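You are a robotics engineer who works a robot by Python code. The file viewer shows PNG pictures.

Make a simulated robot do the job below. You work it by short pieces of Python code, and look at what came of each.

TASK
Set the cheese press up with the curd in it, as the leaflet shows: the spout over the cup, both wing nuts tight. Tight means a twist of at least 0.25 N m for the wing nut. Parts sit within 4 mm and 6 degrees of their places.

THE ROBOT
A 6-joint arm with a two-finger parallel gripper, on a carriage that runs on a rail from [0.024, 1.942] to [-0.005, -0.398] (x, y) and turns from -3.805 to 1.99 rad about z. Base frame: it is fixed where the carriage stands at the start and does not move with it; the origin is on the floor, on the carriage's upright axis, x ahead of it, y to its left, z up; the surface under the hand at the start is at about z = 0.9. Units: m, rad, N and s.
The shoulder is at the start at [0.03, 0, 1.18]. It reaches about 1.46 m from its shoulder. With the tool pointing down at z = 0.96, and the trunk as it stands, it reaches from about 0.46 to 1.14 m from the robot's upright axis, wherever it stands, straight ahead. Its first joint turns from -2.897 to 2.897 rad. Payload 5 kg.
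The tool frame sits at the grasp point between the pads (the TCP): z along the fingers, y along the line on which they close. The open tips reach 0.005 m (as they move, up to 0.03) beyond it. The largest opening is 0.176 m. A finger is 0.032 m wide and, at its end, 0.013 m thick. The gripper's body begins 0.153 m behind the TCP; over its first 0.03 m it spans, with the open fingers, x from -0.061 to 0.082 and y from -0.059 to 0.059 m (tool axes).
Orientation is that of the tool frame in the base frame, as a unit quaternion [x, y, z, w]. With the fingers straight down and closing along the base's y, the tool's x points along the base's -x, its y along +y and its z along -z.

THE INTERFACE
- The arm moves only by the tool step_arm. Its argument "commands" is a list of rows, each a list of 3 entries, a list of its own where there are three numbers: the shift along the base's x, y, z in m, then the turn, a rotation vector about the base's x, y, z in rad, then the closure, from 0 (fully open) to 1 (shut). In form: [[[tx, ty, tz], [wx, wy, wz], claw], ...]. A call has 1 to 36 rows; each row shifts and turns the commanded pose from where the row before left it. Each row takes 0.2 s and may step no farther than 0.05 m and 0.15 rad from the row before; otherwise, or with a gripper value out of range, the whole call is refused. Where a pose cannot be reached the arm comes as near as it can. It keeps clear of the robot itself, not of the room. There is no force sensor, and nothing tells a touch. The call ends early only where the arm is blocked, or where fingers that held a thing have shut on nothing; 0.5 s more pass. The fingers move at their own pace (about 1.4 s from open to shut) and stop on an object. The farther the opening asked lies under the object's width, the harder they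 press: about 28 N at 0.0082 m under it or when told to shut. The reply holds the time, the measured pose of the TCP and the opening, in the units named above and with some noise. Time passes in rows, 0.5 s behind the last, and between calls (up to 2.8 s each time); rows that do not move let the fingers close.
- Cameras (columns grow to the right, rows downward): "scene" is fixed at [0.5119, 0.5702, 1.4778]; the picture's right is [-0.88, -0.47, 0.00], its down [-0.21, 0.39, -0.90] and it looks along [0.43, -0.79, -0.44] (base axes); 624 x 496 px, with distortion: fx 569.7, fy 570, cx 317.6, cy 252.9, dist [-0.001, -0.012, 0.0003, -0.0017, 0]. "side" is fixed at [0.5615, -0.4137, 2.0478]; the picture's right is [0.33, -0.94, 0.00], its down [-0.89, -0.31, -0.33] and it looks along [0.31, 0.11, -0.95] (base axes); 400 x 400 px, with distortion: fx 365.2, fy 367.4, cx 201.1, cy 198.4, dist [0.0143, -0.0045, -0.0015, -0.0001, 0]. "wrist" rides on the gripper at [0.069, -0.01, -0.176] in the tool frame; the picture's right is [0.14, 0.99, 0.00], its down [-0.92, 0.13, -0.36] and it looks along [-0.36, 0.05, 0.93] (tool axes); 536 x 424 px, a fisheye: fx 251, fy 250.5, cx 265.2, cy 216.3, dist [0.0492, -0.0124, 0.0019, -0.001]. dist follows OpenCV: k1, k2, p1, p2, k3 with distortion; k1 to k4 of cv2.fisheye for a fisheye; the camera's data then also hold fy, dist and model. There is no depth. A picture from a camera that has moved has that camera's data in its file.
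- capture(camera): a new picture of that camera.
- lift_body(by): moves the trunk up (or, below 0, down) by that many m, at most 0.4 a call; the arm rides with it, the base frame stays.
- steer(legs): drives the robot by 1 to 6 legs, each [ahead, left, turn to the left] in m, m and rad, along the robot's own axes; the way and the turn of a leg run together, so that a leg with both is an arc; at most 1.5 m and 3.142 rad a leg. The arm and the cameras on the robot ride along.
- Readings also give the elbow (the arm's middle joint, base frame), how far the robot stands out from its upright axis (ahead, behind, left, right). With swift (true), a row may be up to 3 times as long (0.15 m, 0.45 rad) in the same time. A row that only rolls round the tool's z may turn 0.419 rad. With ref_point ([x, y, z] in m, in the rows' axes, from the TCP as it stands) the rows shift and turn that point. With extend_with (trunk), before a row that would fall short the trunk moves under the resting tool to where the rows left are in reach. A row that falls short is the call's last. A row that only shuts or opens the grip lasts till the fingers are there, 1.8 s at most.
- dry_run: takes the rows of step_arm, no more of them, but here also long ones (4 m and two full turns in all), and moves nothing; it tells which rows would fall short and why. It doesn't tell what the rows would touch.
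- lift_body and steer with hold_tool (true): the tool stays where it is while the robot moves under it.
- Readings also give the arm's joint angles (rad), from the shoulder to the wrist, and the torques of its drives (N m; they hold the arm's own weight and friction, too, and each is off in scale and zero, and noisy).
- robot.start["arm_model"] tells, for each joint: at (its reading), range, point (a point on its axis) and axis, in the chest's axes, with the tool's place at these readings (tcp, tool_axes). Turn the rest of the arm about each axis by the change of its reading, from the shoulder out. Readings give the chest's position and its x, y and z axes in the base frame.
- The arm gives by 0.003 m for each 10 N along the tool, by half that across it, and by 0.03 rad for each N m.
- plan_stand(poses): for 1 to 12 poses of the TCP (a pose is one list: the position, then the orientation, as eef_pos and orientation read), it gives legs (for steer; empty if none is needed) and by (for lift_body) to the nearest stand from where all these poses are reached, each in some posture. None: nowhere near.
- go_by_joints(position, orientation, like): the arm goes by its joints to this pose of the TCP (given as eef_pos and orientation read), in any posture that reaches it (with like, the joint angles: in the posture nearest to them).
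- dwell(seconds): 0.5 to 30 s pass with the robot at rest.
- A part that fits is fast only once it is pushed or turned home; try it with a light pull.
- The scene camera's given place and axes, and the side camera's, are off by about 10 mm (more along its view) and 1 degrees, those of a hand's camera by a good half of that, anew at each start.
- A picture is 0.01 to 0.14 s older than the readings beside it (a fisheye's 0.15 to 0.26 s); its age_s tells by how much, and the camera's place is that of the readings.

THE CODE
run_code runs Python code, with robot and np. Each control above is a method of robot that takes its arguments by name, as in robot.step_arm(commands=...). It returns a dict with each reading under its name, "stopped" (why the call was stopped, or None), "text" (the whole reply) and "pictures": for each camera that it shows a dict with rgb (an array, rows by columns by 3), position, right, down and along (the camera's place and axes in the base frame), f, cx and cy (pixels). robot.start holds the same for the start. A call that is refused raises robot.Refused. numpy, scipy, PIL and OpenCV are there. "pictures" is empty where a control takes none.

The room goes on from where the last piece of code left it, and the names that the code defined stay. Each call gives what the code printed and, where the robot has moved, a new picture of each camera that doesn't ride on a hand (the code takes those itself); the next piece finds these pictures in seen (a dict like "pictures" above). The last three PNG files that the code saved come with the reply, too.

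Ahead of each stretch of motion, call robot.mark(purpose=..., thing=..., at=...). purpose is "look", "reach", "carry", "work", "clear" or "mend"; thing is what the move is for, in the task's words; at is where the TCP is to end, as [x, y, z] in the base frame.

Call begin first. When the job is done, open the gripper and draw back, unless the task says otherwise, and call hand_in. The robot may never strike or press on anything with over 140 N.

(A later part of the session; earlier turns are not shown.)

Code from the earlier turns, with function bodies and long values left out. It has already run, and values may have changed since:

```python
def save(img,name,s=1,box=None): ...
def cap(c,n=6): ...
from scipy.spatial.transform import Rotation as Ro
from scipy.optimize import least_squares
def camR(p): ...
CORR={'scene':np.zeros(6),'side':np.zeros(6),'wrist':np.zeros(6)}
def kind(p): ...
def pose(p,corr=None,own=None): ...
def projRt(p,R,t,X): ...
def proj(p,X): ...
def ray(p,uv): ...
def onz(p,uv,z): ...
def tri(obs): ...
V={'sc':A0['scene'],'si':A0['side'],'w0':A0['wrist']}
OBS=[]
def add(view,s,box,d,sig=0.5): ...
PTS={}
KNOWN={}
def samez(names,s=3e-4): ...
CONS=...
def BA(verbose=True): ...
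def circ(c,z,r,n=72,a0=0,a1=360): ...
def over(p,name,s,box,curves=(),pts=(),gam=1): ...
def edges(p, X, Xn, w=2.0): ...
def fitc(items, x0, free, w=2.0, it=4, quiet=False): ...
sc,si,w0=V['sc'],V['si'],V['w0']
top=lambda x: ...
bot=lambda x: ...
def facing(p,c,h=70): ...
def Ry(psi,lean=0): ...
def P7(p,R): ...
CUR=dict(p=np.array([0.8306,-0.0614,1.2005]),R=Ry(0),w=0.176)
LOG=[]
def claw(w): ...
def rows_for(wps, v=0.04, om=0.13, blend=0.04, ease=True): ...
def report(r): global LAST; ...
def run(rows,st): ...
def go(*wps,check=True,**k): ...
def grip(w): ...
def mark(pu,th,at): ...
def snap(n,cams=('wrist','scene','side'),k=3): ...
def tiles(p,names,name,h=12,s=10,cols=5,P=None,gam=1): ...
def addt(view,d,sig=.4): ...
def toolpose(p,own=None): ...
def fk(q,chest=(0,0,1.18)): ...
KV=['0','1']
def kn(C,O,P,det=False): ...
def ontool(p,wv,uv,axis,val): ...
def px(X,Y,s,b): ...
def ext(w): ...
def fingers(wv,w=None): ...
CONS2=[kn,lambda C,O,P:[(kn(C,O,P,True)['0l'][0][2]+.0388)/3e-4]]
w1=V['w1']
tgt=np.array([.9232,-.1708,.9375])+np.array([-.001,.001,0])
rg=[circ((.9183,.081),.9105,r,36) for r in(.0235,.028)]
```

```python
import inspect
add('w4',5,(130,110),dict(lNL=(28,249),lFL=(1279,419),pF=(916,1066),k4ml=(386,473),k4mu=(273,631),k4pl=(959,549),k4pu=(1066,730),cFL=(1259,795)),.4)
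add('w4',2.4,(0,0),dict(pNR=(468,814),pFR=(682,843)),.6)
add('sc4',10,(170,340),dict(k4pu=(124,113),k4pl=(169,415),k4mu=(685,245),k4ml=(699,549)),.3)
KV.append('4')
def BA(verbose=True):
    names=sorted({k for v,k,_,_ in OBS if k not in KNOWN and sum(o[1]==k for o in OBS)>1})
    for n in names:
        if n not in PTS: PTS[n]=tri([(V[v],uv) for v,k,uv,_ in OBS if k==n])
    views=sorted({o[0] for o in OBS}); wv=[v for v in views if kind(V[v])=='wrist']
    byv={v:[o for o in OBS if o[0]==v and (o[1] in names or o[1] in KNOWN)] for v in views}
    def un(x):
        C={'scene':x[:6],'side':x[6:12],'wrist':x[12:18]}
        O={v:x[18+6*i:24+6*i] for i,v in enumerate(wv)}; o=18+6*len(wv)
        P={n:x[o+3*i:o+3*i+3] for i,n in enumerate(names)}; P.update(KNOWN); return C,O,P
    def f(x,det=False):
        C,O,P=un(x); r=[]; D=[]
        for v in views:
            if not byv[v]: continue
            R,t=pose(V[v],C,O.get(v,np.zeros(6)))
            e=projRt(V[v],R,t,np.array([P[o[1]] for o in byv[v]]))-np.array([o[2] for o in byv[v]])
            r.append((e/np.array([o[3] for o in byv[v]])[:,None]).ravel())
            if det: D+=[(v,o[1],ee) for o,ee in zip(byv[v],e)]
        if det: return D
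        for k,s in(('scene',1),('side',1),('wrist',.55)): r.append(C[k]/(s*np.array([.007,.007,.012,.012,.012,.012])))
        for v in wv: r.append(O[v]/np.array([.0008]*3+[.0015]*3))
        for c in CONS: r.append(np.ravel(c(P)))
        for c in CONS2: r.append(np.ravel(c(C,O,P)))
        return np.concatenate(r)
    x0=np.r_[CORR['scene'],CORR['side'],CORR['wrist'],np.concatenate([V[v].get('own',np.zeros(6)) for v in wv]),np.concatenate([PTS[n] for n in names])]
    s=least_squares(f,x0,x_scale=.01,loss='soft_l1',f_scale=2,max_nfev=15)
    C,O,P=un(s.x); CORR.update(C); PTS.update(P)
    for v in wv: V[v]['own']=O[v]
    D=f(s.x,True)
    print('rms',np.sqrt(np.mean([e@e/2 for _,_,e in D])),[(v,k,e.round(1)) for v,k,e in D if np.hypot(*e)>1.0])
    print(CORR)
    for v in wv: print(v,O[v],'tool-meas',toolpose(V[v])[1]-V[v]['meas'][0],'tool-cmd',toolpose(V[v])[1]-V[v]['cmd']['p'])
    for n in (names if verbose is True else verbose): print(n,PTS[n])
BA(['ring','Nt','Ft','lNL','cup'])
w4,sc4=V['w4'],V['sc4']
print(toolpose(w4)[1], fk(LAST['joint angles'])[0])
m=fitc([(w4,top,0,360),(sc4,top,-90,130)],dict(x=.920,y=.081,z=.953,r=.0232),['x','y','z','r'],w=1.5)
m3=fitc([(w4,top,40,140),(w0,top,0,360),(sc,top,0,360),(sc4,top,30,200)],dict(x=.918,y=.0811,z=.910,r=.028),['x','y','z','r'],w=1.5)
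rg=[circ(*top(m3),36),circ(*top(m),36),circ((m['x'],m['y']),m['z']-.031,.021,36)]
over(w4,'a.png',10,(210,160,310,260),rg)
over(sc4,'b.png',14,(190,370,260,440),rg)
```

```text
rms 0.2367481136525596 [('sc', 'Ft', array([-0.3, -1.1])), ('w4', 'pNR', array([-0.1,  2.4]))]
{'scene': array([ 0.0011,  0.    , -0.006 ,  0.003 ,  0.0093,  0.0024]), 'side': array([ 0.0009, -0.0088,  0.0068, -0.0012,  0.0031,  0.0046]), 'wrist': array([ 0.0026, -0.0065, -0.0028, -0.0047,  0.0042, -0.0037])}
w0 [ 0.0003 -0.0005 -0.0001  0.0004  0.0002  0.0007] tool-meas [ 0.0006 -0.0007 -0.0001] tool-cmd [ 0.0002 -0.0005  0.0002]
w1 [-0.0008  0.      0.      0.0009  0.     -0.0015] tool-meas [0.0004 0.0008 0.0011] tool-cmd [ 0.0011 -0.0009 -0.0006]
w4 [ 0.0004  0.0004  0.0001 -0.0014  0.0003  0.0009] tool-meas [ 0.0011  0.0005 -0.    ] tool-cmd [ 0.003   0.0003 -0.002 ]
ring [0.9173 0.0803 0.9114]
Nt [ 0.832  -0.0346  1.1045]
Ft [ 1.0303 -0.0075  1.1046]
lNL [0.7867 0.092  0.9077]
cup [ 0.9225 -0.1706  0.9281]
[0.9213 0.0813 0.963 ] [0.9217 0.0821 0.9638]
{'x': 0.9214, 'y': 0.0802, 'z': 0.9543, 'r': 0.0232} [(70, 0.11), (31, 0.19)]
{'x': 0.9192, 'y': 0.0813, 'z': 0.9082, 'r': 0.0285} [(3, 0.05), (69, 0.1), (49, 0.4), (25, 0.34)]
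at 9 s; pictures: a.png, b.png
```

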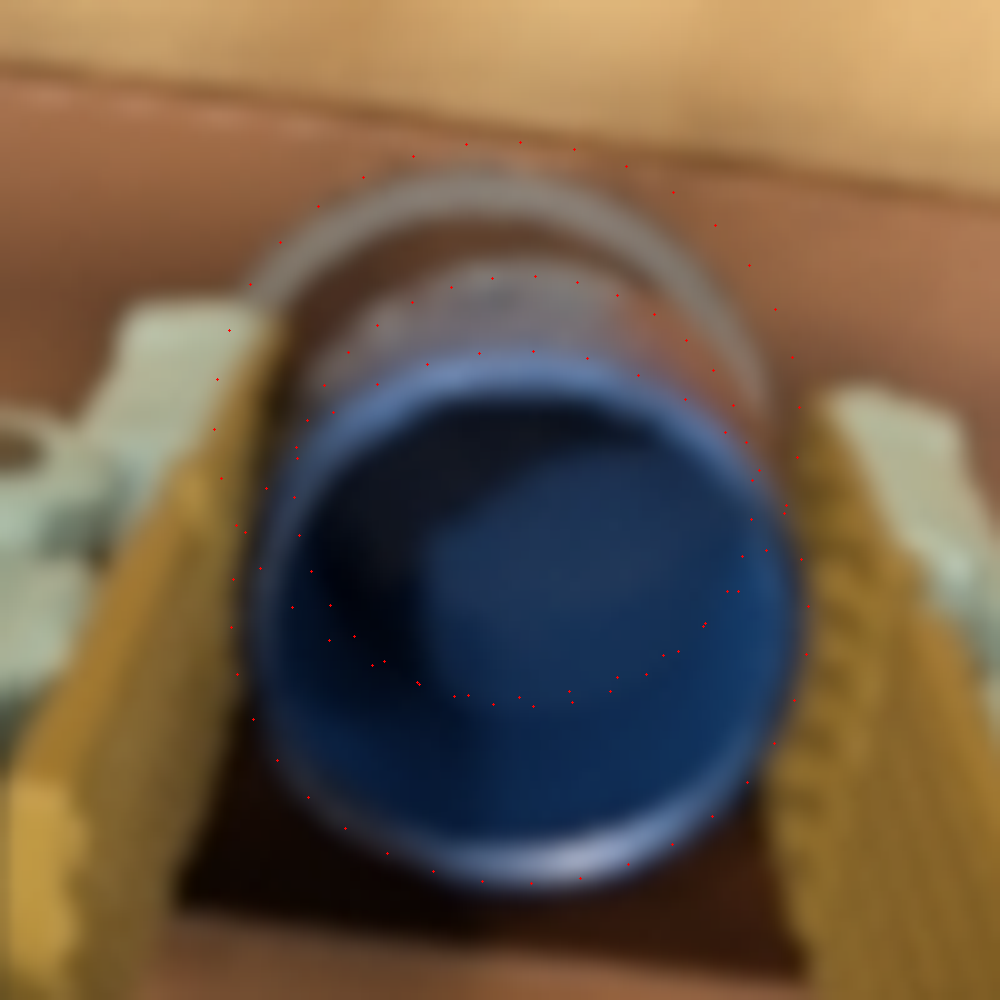

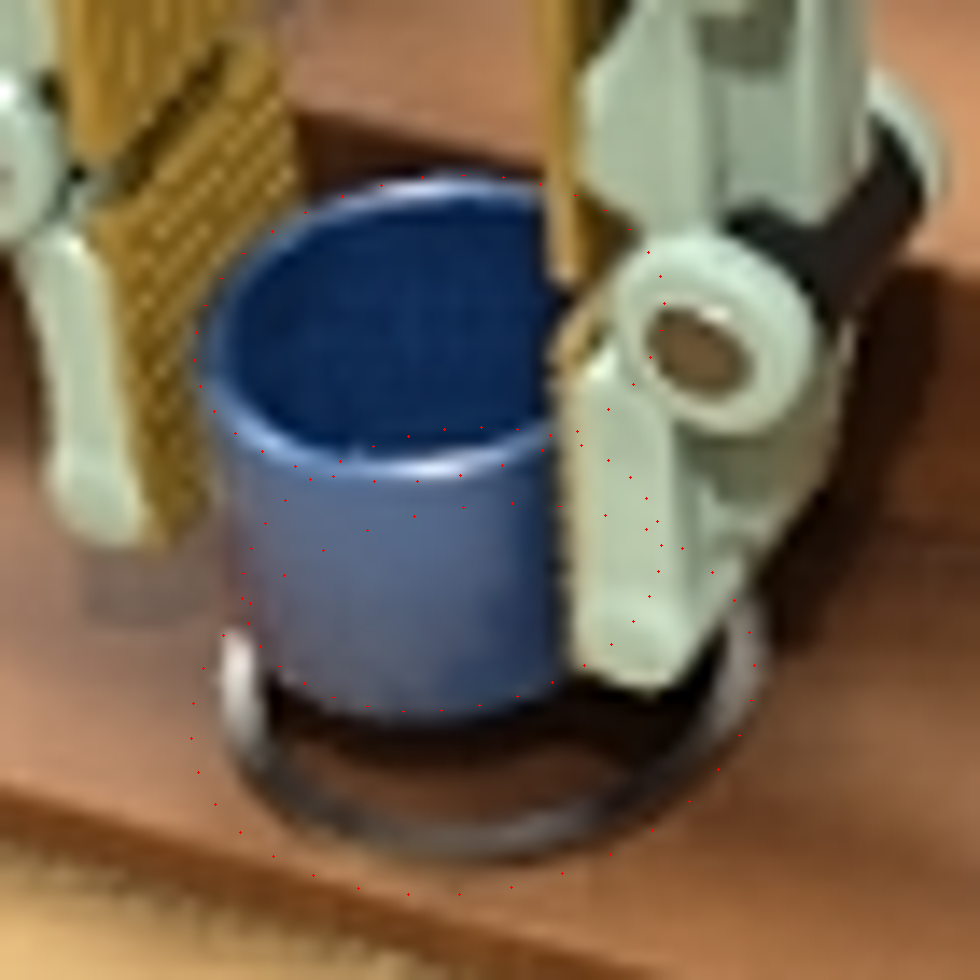

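```python
BASE=np.array([0,0,1.18])
def ik(p,R,q0,chest=None):
    chest=BASE if chest is None else chest; idx=[0,1,3,4,5,6]
    def f(v):
        q=np.zeros(7);q[idx]=v; a,b=fk(q,chest); return np.r_[a-p,(b*R.inv()).as_rotvec()*.3]
    q=np.zeros(7); q[idx]=least_squares(f,np.array(q0)[idx]).x; return q
go((CUR['p']+[-.004,0,-.008],None,None))
snap(5)
for c,r in LOG: print(((np.array(r['joint angles'])-ik(c['p'],c['R'],r['joint angles']))*1e3).round(1),((fk(r['joint angles'])[0]-c['p'])*1e3).round(1),((np.array(r['eef_pos'])-c['p'])*1e3).round(1),r['chest position'])
m=fitc([(V['sc5'],top,-90,130),(V['w5'],top,0,360)],dict(x=.9175,y=.0802,z=.9465,r=.0232),['x','y','z'],w=2)
rg=[circ(PTS['ring'],.9114,.0255,36),circ(*top(m),36)]
over(V['w5'],'a.png',10,(210,160,310,260),rg)
over(V['sc5'],'b.png',14,(190,370,260,440),rg)
```

```text
t 9.7 pos [0.9169, 0.0813, 0.9562] err mm [ 2.6  0.3 -0.8] mrad [ 1.  2. -0.] w 0.0462 stop None 
   q [-0.093, 0.846, 0.0, 1.475, 0.002, 0.822, 1.529] tau [-0.69, -62.45, 3.08, -26.87, 0.32, -0.52, 0.34]
[ 1.7  2.4  0.  -3.5  2.   1.7 -1.3] [ 0.9 -1.2 -0.7] [ 0.7 -1.7 -1.7] [-0.0004, 0.0009, 1.1791]
[-0.1  1.9  0.  -2.7  2.   6.2 -1.5] [-0.8  0.7 -0.7] [-0.2 -0.8 -1.5] [-0.0003, 0.0009, 1.1791]
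[-0.1  0.9  0.  -2.7  2.   4.2 -1.5] [0.1 0.5 0.2] [-0.2 -0.8 -1.5] [-0.0003, 0.0009, 1.1791]
[ -0.1   6.1   0.  -11.4   3.    6.8  -3.5] [ 3.4  1.1 -1.2] [ 1.9 -0.2 -2. ] [-0.0005, 0.0009, 1.1791]
[-1.7  4.5  0.  -8.4  2.   5.4  0.1] [ 2.2  2.2 -0.8] [ 2.6  0.3 -0.8] [-0.0003, 0.0009, 1.1791]
{'x': 0.9168, 'y': 0.0793, 'z': 0.9478, 'r': 0.0232} [(29, 0.21), (32, 0.19)]
at 10 s; pictures: scene, side, a.png, b.png
```

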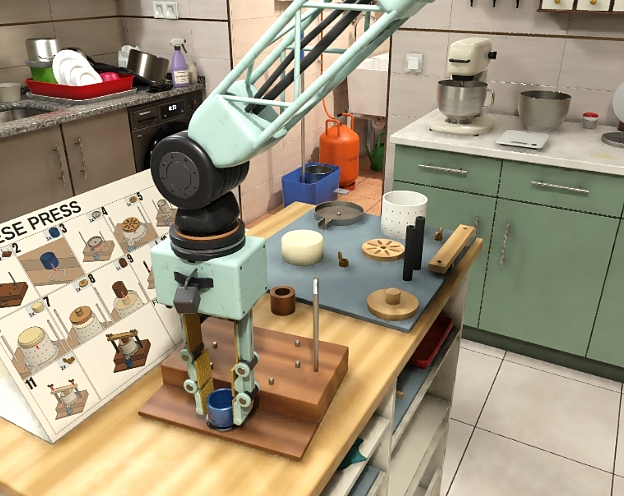

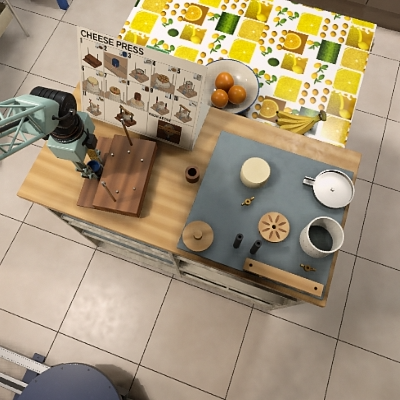

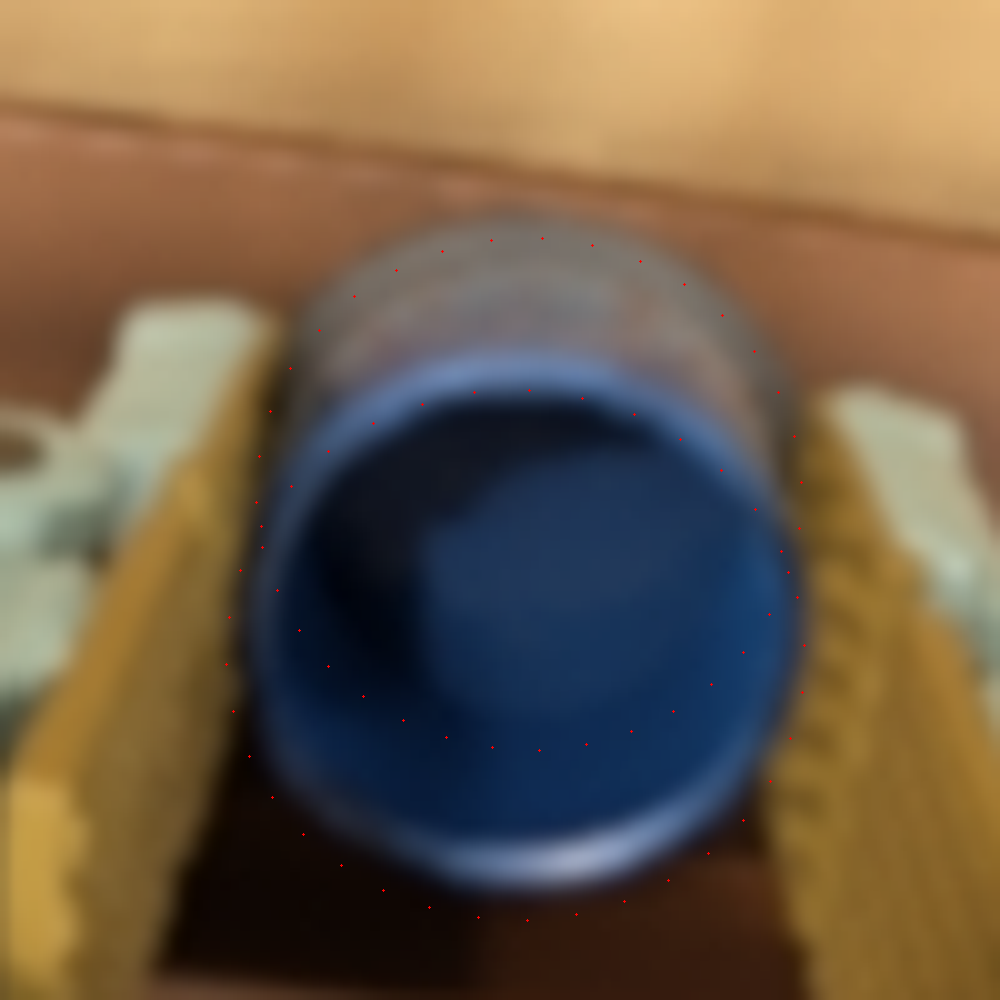

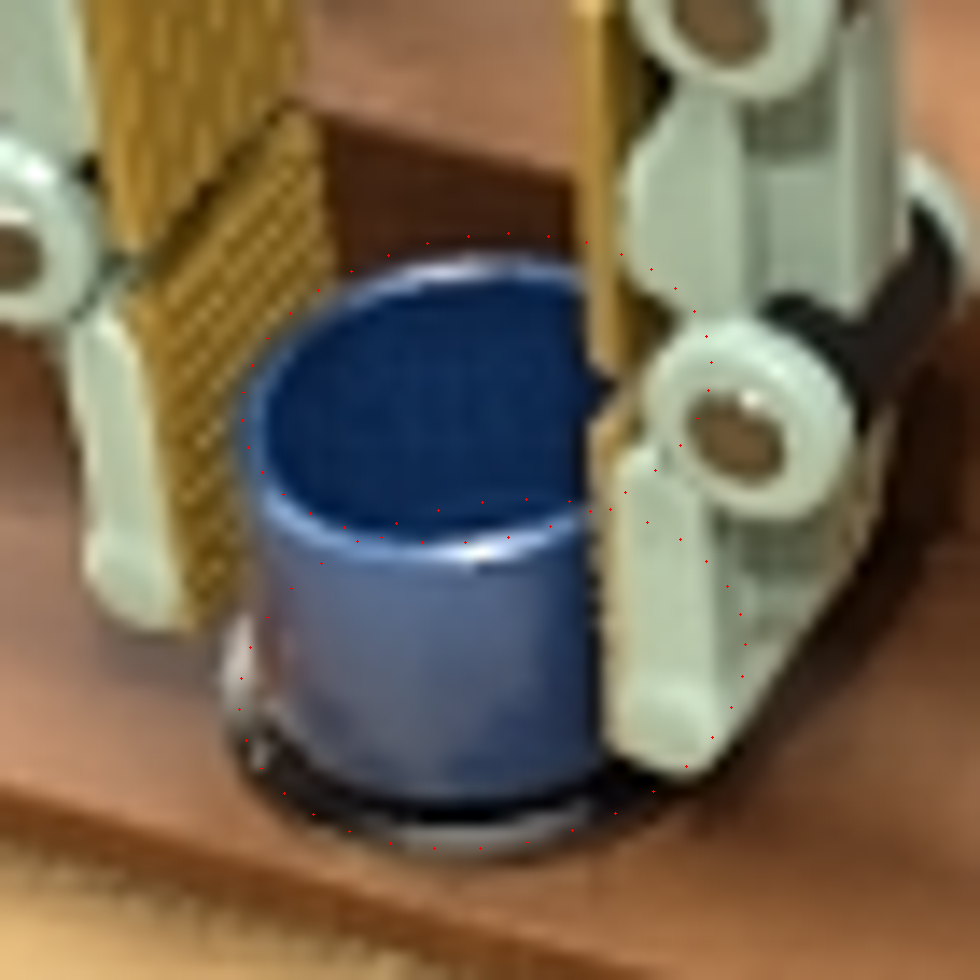

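```python
go((CUR['p']+[0,0,-.0098],None,None))
snap(6)
mark('clear','cup',CUR['p']+[0,0,.15])
grip(.075)
snap(7)
rg=[circ(PTS['ring'],.9114,.0255,36),circ(PTS['ring'],.938,.0232,36)]
over(V['w7'],'a.png',10,(210,160,310,260),rg)
over(V['sc7'],'b.png',14,(190,370,260,440),rg)
```

```text
t 10.1 pos [0.9153, 0.0823, 0.9483] err mm [1.  1.3 1.1] mrad [ 3.  0. -0.] w 0.0462 stop None 
   q [-0.089, 0.853, 0.0, 1.48, 0.005, 0.812, 1.525] tau [-0.57, -57.35, 1.78, -23.13, -0.41, -0.54, 0.55]
t 10.9 pos [0.9143, 0.081, 0.945] err mm [ 0.   0.  -2.2] mrad [ 3.  3. -0.] w 0.0754 stop None 
   q [-0.089, 0.855, 0.0, 1.484, 0.003, 0.806, 1.525] tau [-1.5, -63.48, 1.83, -24.56, -0.28, -0.37, 0.4]
at 11 s; pictures: scene, side, a.png, b.png
```

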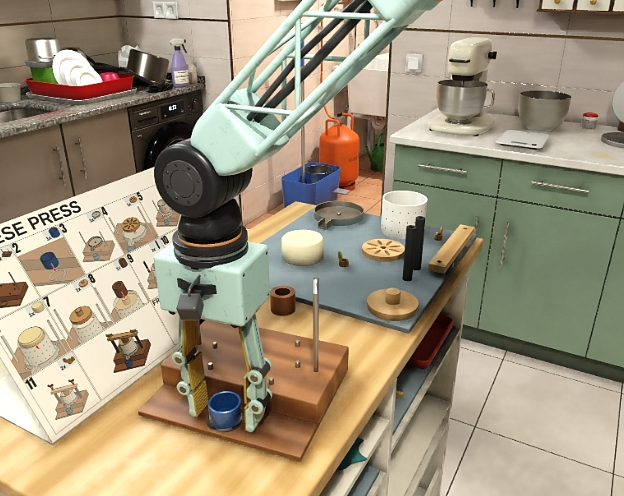

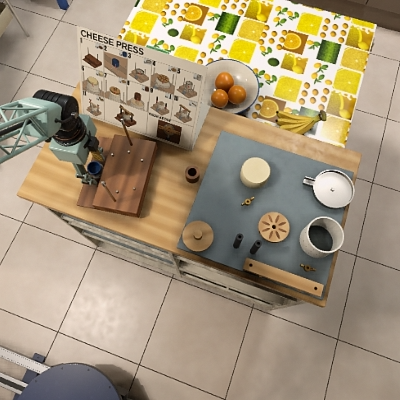

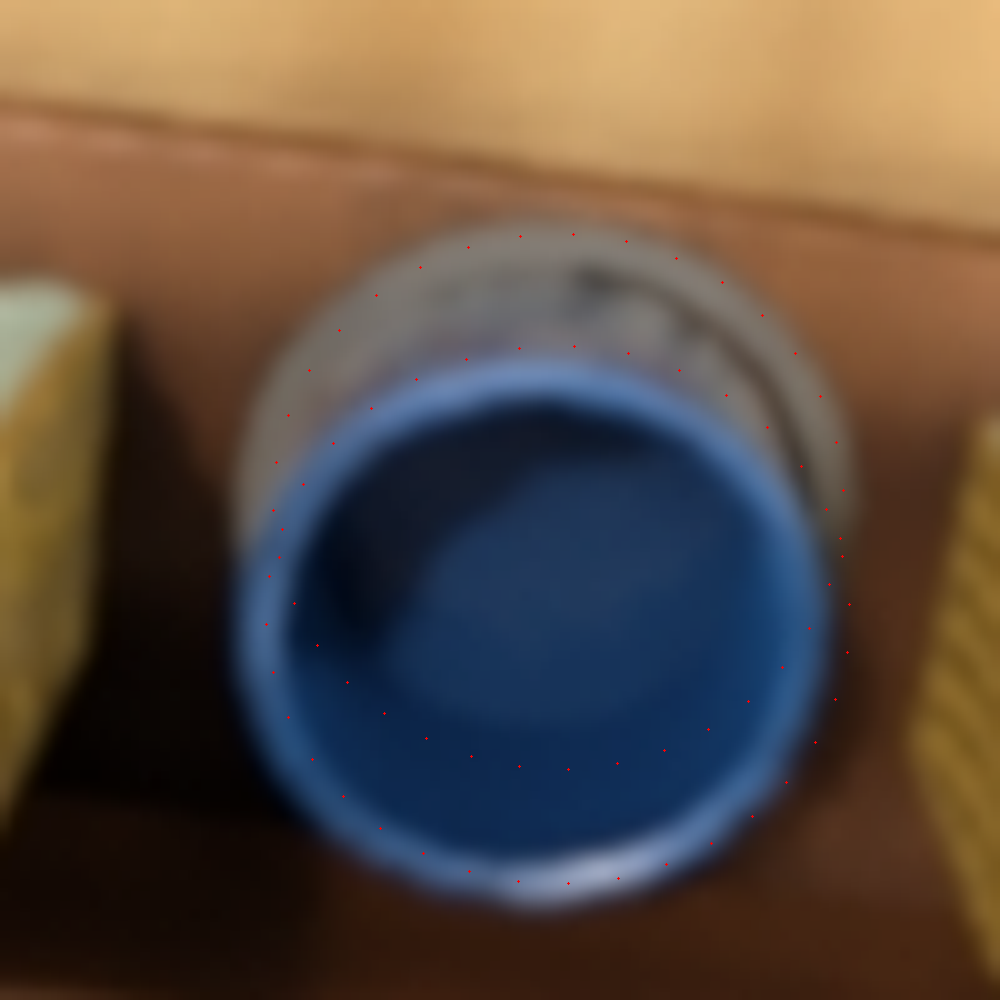

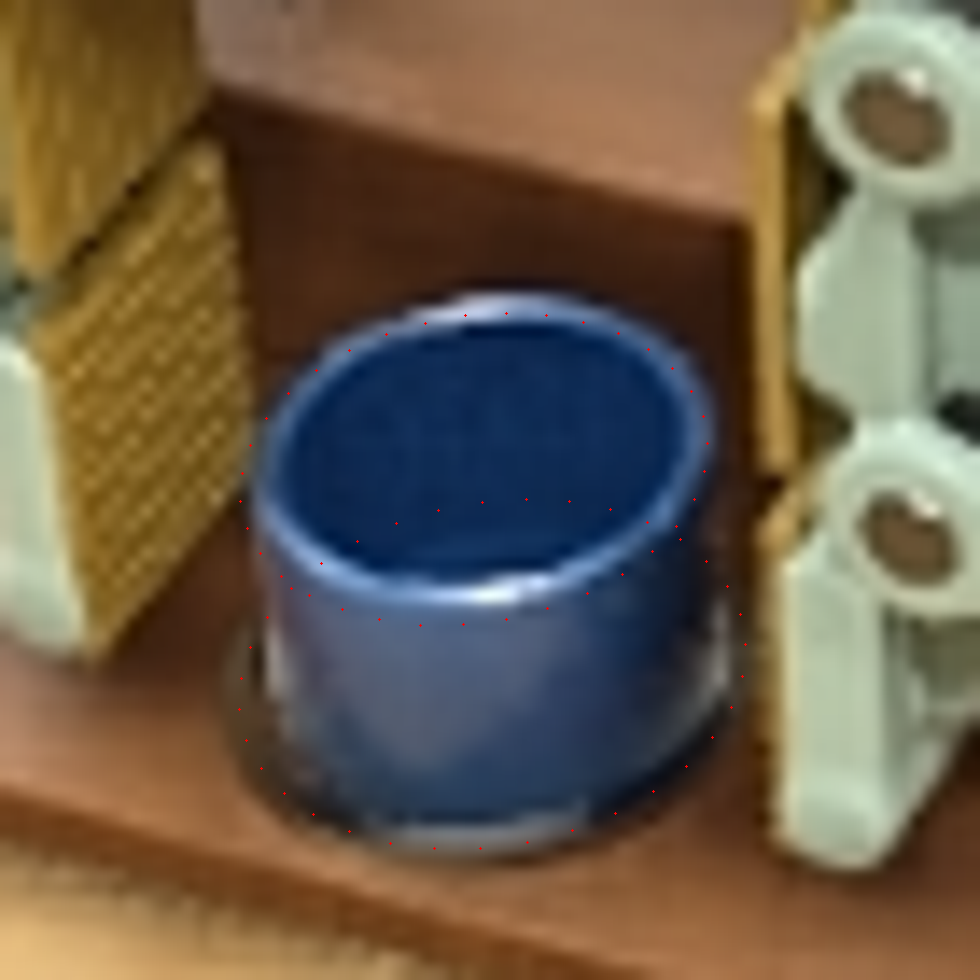

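```python
def circ3(x,dz=0,r=None,n=72,a0=0,a1=360):
    a=np.radians(np.linspace(a0,a1,n)); r=x['r'] if r is None else (x[r] if isinstance(r,str) else r); dz=x[dz] if isinstance(dz,str) else dz
    R=Ro.from_rotvec([x.get('rx',0),x.get('ry',0),0])
    return R.apply(np.c_[r*np.cos(a),r*np.sin(a),np.full(n,dz)])+[x['x'],x['y'],x['z']]
def fit3(items,x0,free,w=2.0,it=4,quiet=False):
    # items: (picture, dz, r, a0,a1)
    x=dict(x0)
    for k in free: x.setdefault(k,0.)
    for _ in range(it):
        E=[]
        for p,dz,r,a0,a1 in items:
            n=max(8,int((a1-a0)/5)); E.append((n,)+edges(p,circ3(x,dz,r,n,a0,a1),circ3(x,dz,r,n,a0+.5,a1+.5),w))
        def f(v,det=False):
            y=dict(x); y.update(zip(free,v)); R=[]
            for (p,dz,r,a0,a1),(n,q,nn,ok,g) in zip(items,E):
                R.append((((proj(p,circ3(y,dz,r,n,a0,a1))-q)*nn).sum(1))[ok])
            return R if det else np.concatenate(R)
        s=least_squares(f,[x[k] for k in free],x_scale=.001,loss='cauchy',f_scale=.3); x.update(zip(free,s.x)); w=min(w,max(1.2,w*.75))
    if not quiet: print({k:round(float(v),4) for k,v in x.items()},[(len(r),round(float(np.median(abs(r))),2)) for r in f(s.x,True) if len(r)])
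    return x
w7,sc7,si7=V['w7'],V['sc7'],V['si7']
m=fit3([(sc7,0,'r',0,360),(w7,0,'r',0,360)],dict(x=.9158,y=.0798,z=.9385,r=.0203),['x','y','z','r','rx','ry'],w=1.5)
m=fit3([(sc7,0,'r',0,360)],m,['x','y','r','rx','ry'],w=1.2)
m0=fit3([(sc,0,'r',-100,130),(V['w2'],0,'r',0,360),(V['w1'],0,'r',0,360),(si,0,'r',0,360)],dict(x=.9225,y=-.1706,z=.9281,r=.0203),['x','y','z','r','rx','ry'],w=1.5)
m4=fit3([(sc4,0,'r',-90,130),(w4,0,'r',0,360)],dict(x=.9214,y=.0802,z=.9543,r=.0203),['x','y','z','r','rx','ry'],w=1.5)
over(sc7,'a.png',14,(190,370,260,440),[circ3(m,n=36)],gam=.7)
over(V['sc6'],'b.png',14,(190,370,260,440),[circ3(m,n=36)],gam=.7)
over(V['w6'],'c.png',10,(210,160,310,260))
```

```text
{'x': 0.9157, 'y': 0.08, 'z': 0.9407, 'r': 0.0198, 'rx': -0.0263, 'ry': 0.0321} [(64, 0.2), (71, 0.19)]
{'x': 0.916, 'y': 0.0804, 'z': 0.9407, 'r': 0.02, 'rx': 0.0032, 'ry': 0.011} [(71, 0.1)]
{'x': 0.9238, 'y': -0.1717, 'z': 0.9284, 'r': 0.0203, 'rx': 0.016, 'ry': 0.0634} [(46, 0.24), (63, 0.25), (54, 0.29), (72, 0.22)]
{'x': 0.9217, 'y': 0.0807, 'z': 0.9548, 'r': 0.0196, 'rx': -0.0396, 'ry': 0.0308} [(40, 0.09), (56, 0.11)]
at 11 s; pictures: a.png, b.png, c.png
```

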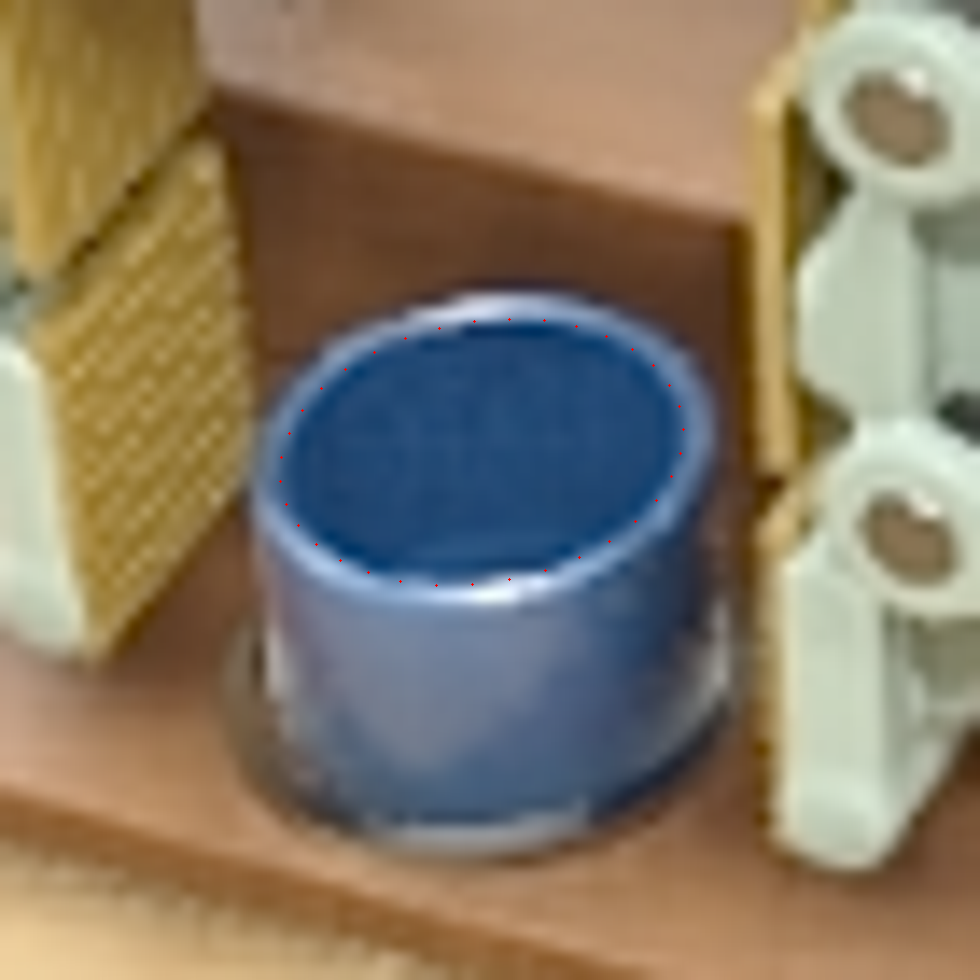

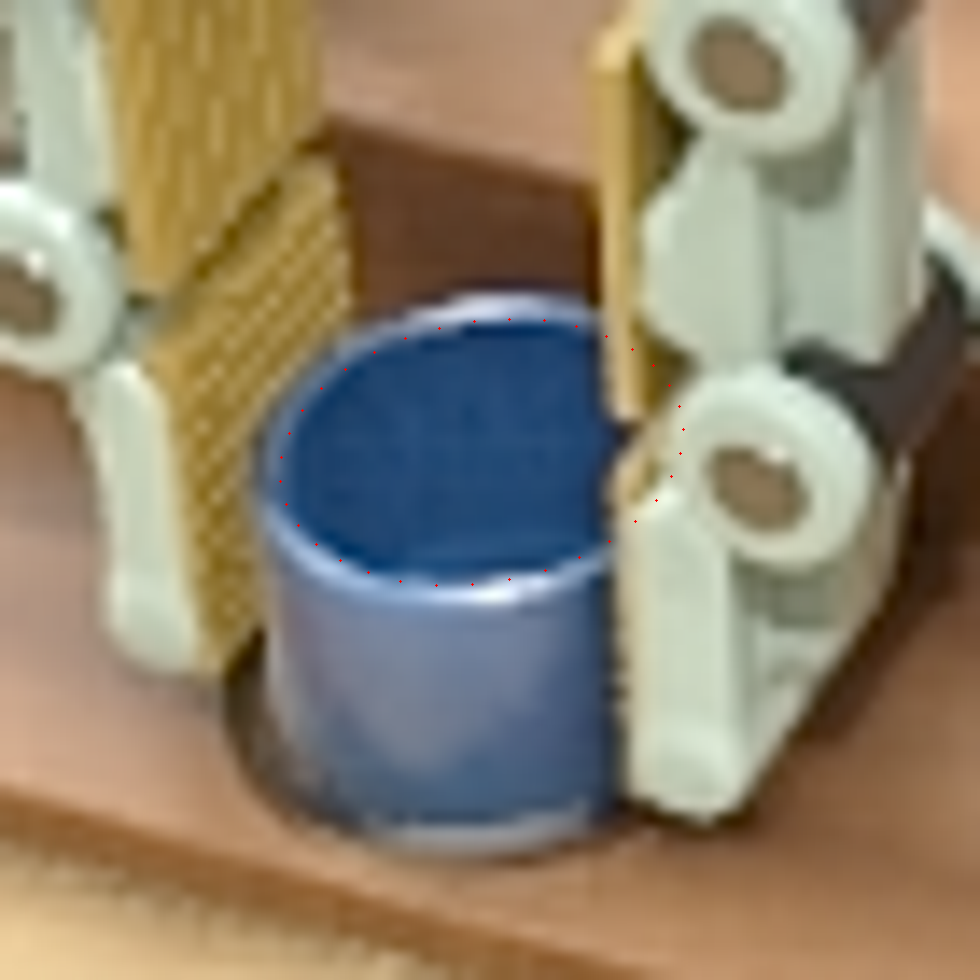

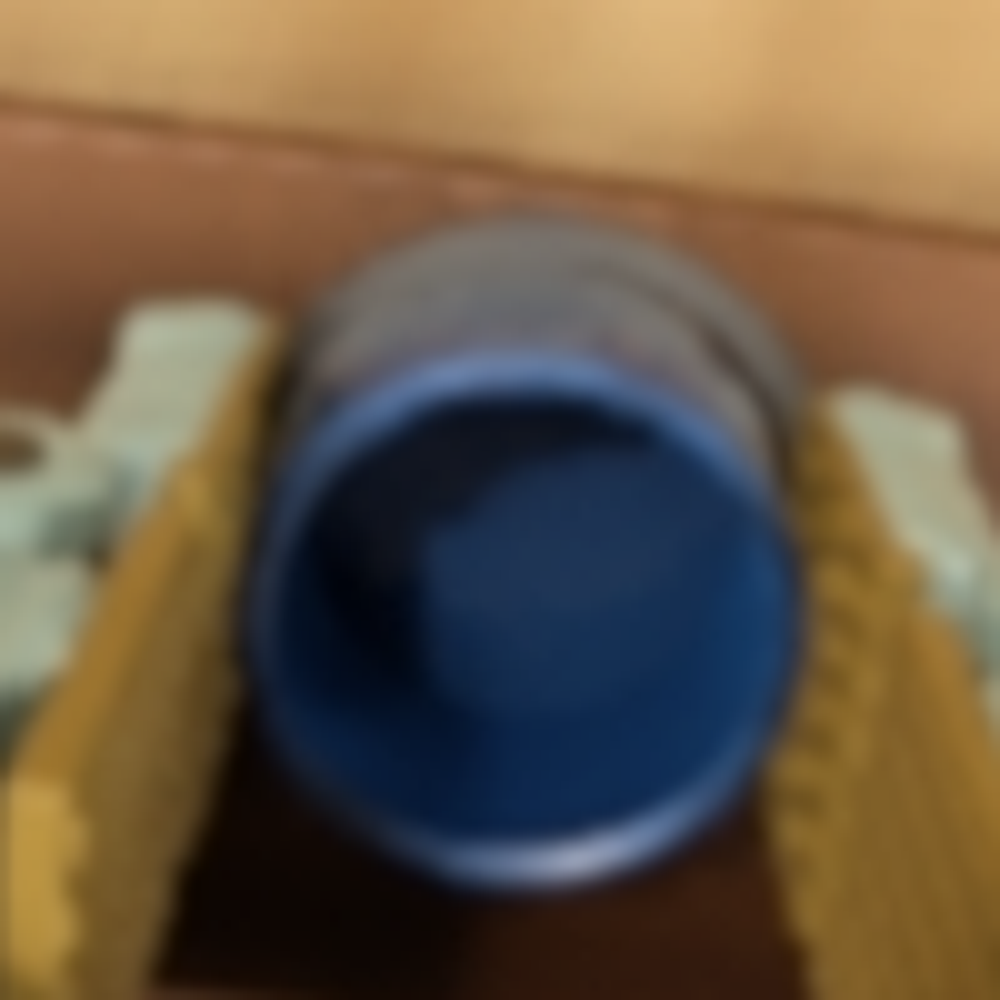

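```python
mark('clear','cup',CUR['p']+[0,0,.18])
r=robot.lift_body(by=.18); CUR['p']=CUR['p']+[0,0,.18]; report(r); print(r['chest position'])
snap(8)
mark('reach','tray',CUR['p']+[-.0048,-.394,0])
r=robot.steer(legs=[[-.0048,-.394,0]]); CUR['p']=CUR['p']+[-.0048,-.394,0]; report(r); print(r['text'])
snap(9)
save(V['w8']['rgb'],'a.png',2.4)
save(V['w9']['rgb'],'b.png',2.6)
```

```text
t 13.7 pos [0.9139, 0.0804, 1.1245] err mm [-0.4 -0.6 -2.7] mrad [ 3.  3. -0.] w 0.0754 stop None 
   q [-0.089, 0.853, 0.0, 1.484, 0.003, 0.808, 1.525] tau [-1.26, -61.53, 2.61, -25.96, -0.3, -0.33, 0.4]
[0.0, -0.0001, 1.3592]
t 16.8 pos [0.9113, -0.308, 1.1245] err mm [ 1.8  5.  -2.7] mrad [ 0.  0. -7.] w 0.0754 stop None 
   q [-0.091, 0.852, 0.0, 1.485, 0.0, 0.803, 1.529] tau [-1.7, -62.23, 2.65, -26.2, -0.24, -0.36, 0.44]
clock: 16.8
eef_pos: [0.9113, -0.308, 1.1245]
orientation: [0.661, 0.75, 0.0, 0.0]
grip_width: 0.0754
joint angles: [-0.091, 0.852, 0.0, 1.485, 0.0, 0.803, 1.529]
joint torques: [-1.7, -62.23, 2.65, -26.2, -0.24, -0.36, 0.44]
elbow: [0.5407, -0.3378, 1.7533]
trunk travel left (down, up): [-0.325, 0.025]
robot x, y, heading: [-0.0042, -0.3879, -0.003]
stands out: [0.983, 0.247, 2.557, 0.247]
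chest position: [-0.0041, -0.3849, 1.3583]
chest axes: [[1.0, -0.0046, -0.0001], [0.0046, 1.0, 0.0], [0.0001, 0.0, 1.0]]
at 17 s; pictures: scene, side, a.png, b.png
```

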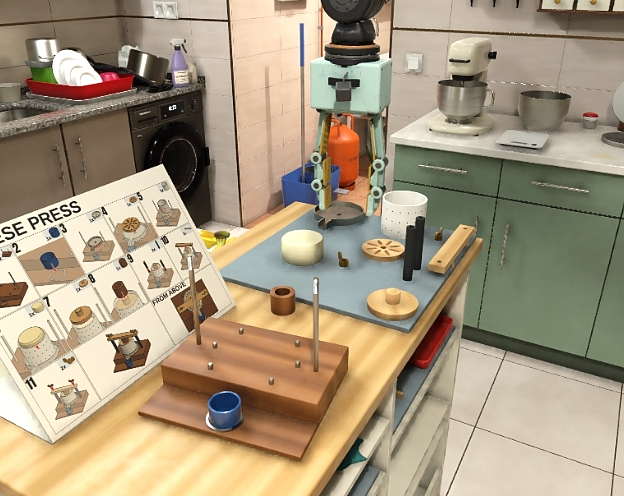

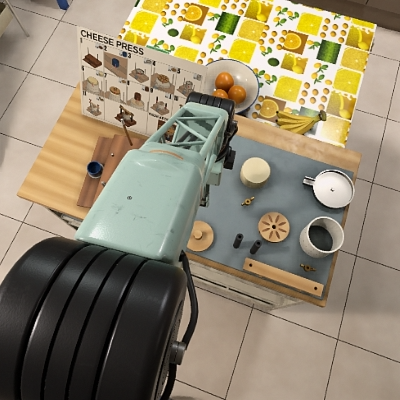

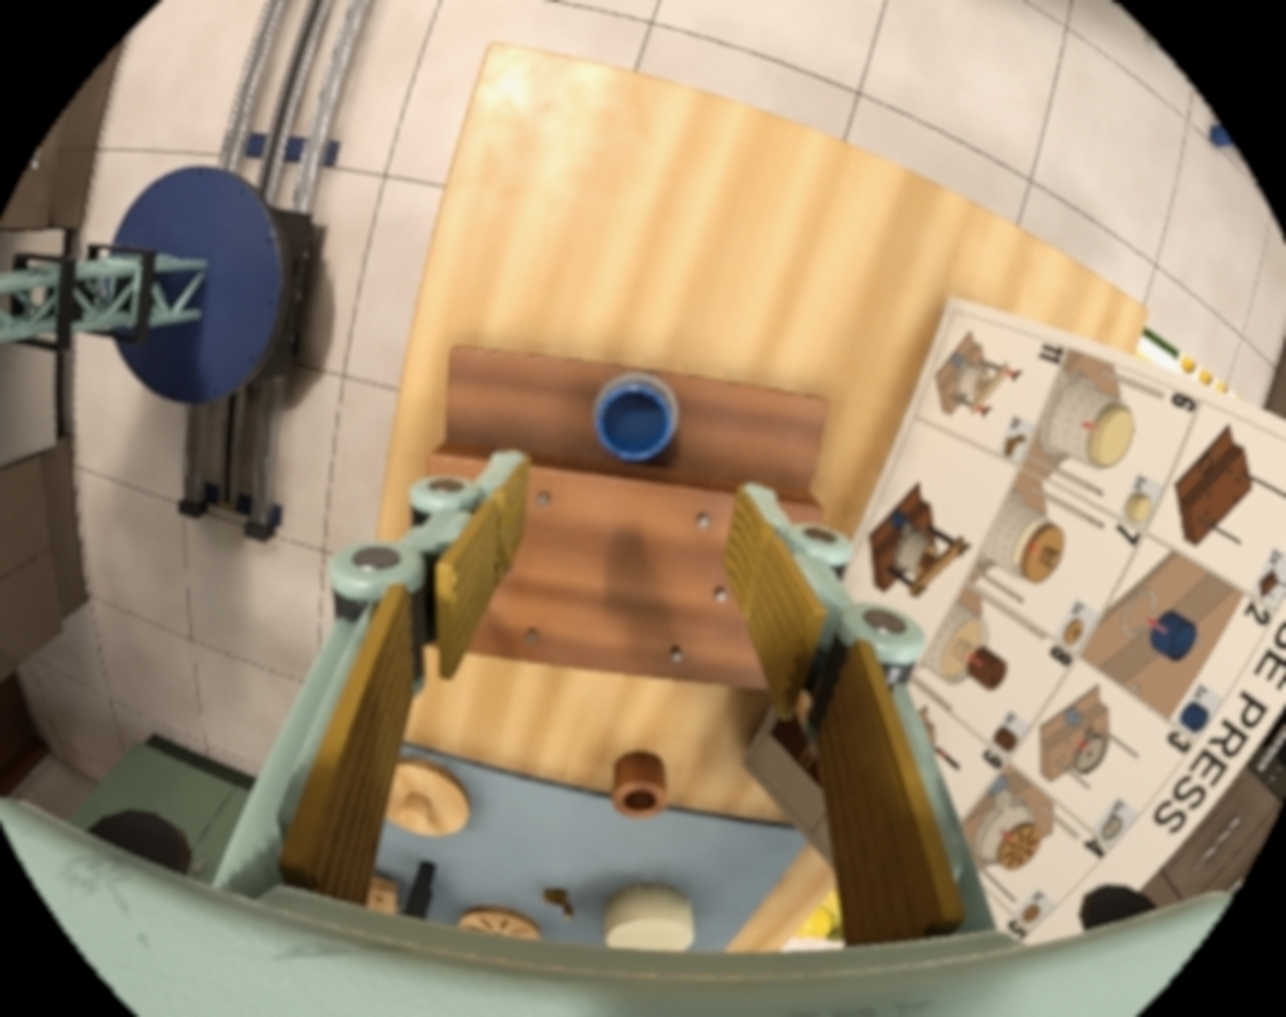

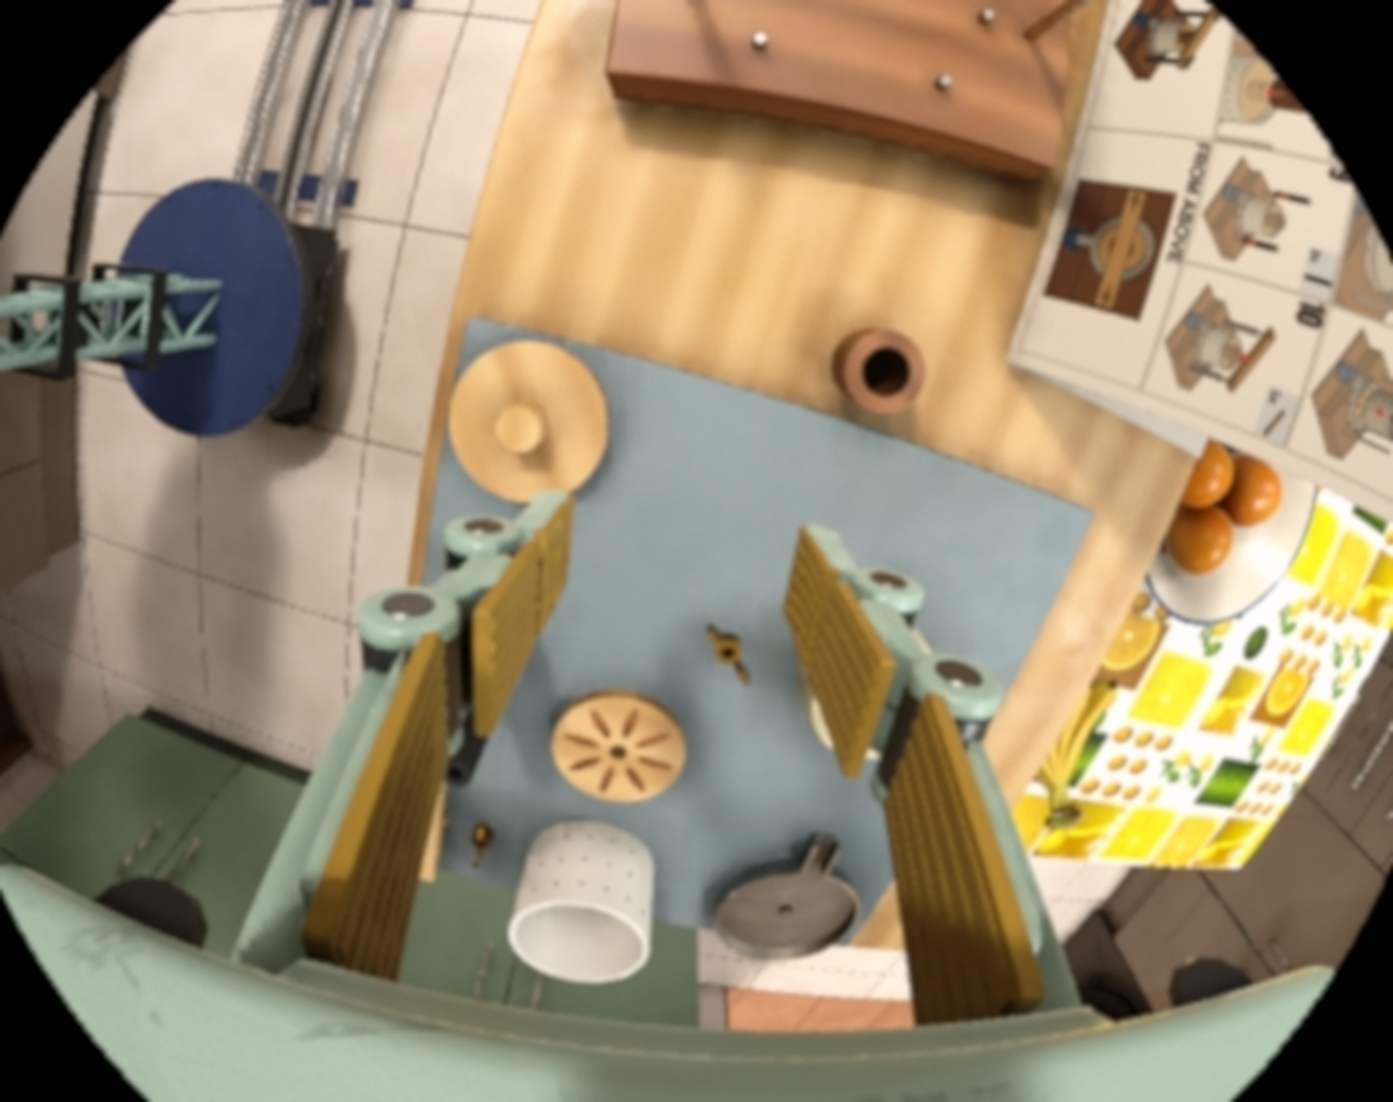

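```python
CUR['p']=np.array([0.9110,-0.3078,1.1265]); CUR['R']=Ro.from_rotvec([0,0,-.005])*CUR['R']; V['w9']['cmd']=dict(CUR)
tiles(V['w8'],['pF','pNR','pFR','pNL','pFL','lNL','lFL','cNL','cFL','block'],'a.png')
tiles(V['w9'],['pF','pNR','pFR','Fb','cNR','cFR','block','knob','mat1','mat2','n1','n2','drain','traypin','s2'],'b.png')
```

```text
at 17 s; pictures: a.png, b.png
```

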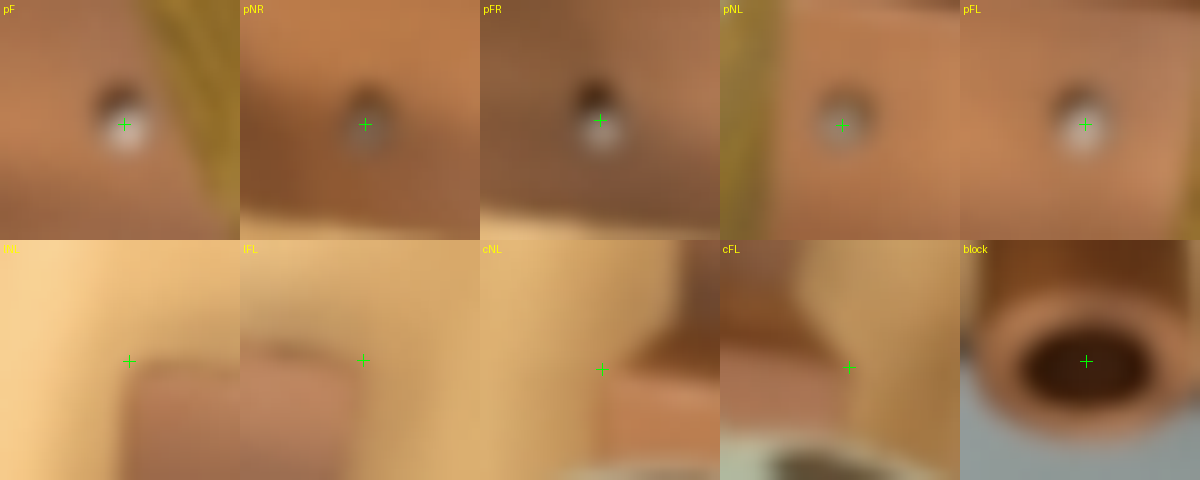

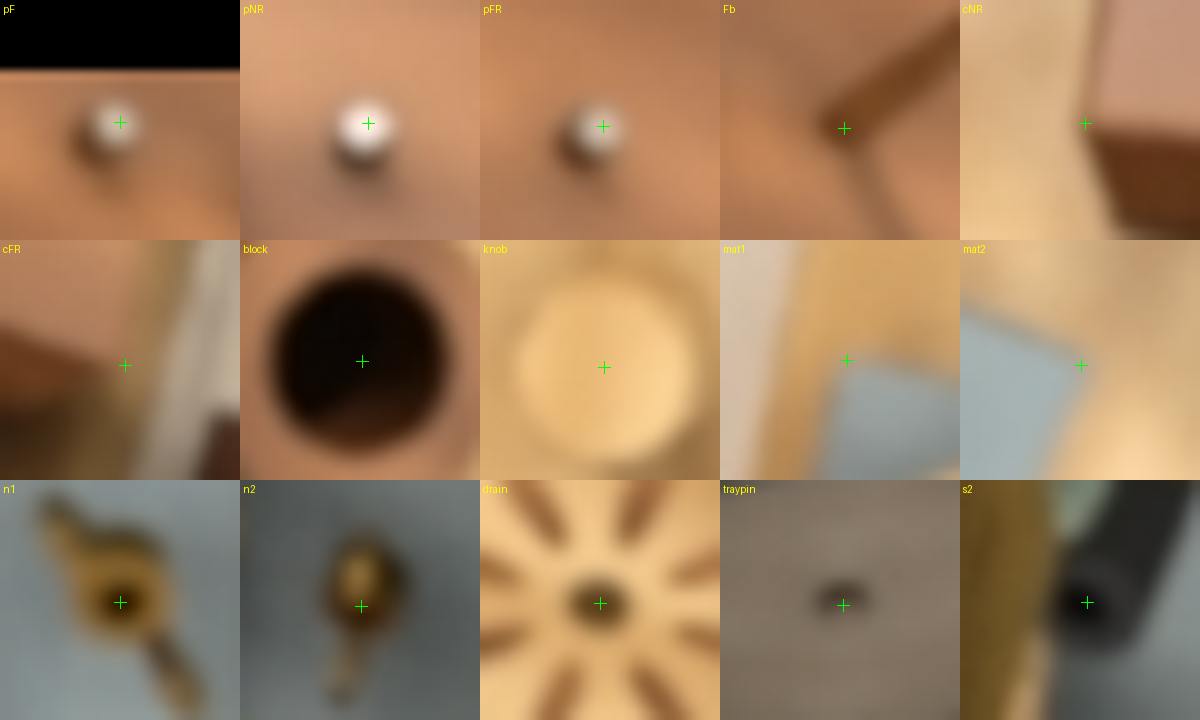

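```python
addt('w8',dict(pF=(126,131),pNR=(365,131),pFR=(603,130),pNL=(842,129),pFL=(1085,131),lNL=(131,367),lFL=(363,368),cNL=(602,372),block=(1087,367)))
addt('w9',dict(pF=(115,125),pNR=(365,127),pFR=(599,128),Fb=(840,130),cNR=(1086,128),cFR=(120,368),block=(359,360),knob=(604,368),mat1=(843,361),mat2=(1087,361),n1=(120,602),drain=(599,605),s2=(1085,603)))
OBS[:]=[o for o in OBS if not(o[0]=='w4' and o[1]=='pNR')]
import time; t0=time.time()
BA(['ring','Nt','Ft','Nb','traypin','drain','mould','curd','knob','block','s1','s2','h1','h2','n1','n2','mat1']); print(time.time()-t0)
m=fit3([(sc,0,'r',0,360),(si,0,'r',0,360),(V['w9'],0,'r',0,360)],dict(x=1.109,y=-.685,z=.925,r=.0645),['x','y','z','r'],w=1.5)
BASE=np.array([-.0041,-.386,1.359])
Rt=Ry(-68,-5); g=np.array([m['x'],m['y'],.917])-Rt.apply([0,0,.014]); print(g)
mark('reach','tray',g)
go(([1.06,-.61,1.10],Rt,.152),([g[0]-.004,g[1]+.006,1.0],None,None),blend=.08)
snap(10)
over(V['w10'],'a.png',4,(100,70,440,330),[circ3(m)])
```

```text
rms 0.18779521817314404 [('sc', 'Ft', array([-0.2, -1.1])), ('w4', 'pFR', array([0.1, 1.2]))]
{'scene': array([ 0.001 ,  0.    , -0.0057,  0.0031,  0.0095,  0.0021]), 'side': array([ 0.0007, -0.0086,  0.0077, -0.001 ,  0.0031,  0.0047]), 'wrist': array([ 0.0026, -0.0063, -0.0027, -0.0036,  0.0042, -0.0035])}
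w0 [ 0.0003 -0.0005 -0.0001  0.0004 -0.0004  0.0008] tool-meas [ 0.0007 -0.0007 -0.0001] tool-cmd [ 0.0003 -0.0005  0.0002]
w1 [-0.0008  0.0001  0.0001  0.0004  0.0001 -0.0011] tool-meas [0.0004 0.0008 0.0012] tool-cmd [ 0.0011 -0.0009 -0.0005]
w4 [ 0.0004  0.0002 -0.     -0.0011  0.0001  0.0006] tool-meas [ 0.0012  0.0003 -0.0001] tool-cmd [ 0.0031  0.0001 -0.0021]
w8 [-0.0002  0.0002 -0.0002  0.0005  0.0004  0.0002] tool-meas [ 0.0014 -0.0004 -0.0001] tool-cmd [ 0.001  -0.001  -0.0028]
w9 [ 0.0002 -0.      0.0002  0.0004 -0.0001 -0.0004] tool-meas [ 0.0001 -0.0001  0.0009] tool-cmd [ 0.0004 -0.0003 -0.0011]
ring [0.9172 0.0802 0.9115]
Nt [ 0.832  -0.0346  1.1046]
Ft [ 1.0303 -0.0076  1.1047]
Nb [ 0.832  -0.0348  0.9465]
traypin [ 1.1076 -0.6828  0.9176]
drain [ 0.9227 -0.5341  0.9219]
mould [ 0.9265 -0.6756  0.9932]
curd [ 1.0742 -0.4264  0.9567]
knob [ 0.8167 -0.3156  0.9453]
block [ 1.0076 -0.2299  0.9371]
s1 [ 0.8305 -0.4383  1.0276]
s2 [ 0.8297 -0.4934  1.0275]
h1 [ 0.7815 -0.4978  0.9356]
h2 [ 0.7786 -0.6977  0.9355]
n1 [ 0.9747 -0.4325  0.9219]
n2 [ 0.8318 -0.6648  0.9219]
mat1 [ 0.7633 -0.2641  0.9058]
0.7288458347320557
{'x': 1.1064, 'y': -0.6826, 'z': 0.9264, 'r': 0.0642} [(68, 0.25), (65, 0.2), (64, 0.45)]
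[ 1.106  -0.6815  0.9309]
t 19.9 pos [1.1064, -0.6746, 0.9965] err mm [ 4.4  0.9 -3.5] mrad [-1.  1. -4.] w 0.152 stop None 
   q [0.237, 1.358, 0.0, 0.571, -0.079, 1.164, 0.976] tau [-1.81, -78.56, 3.03, -32.69, -0.31, -0.42, 0.21]
at 20 s; pictures: scene, side, a.png
```

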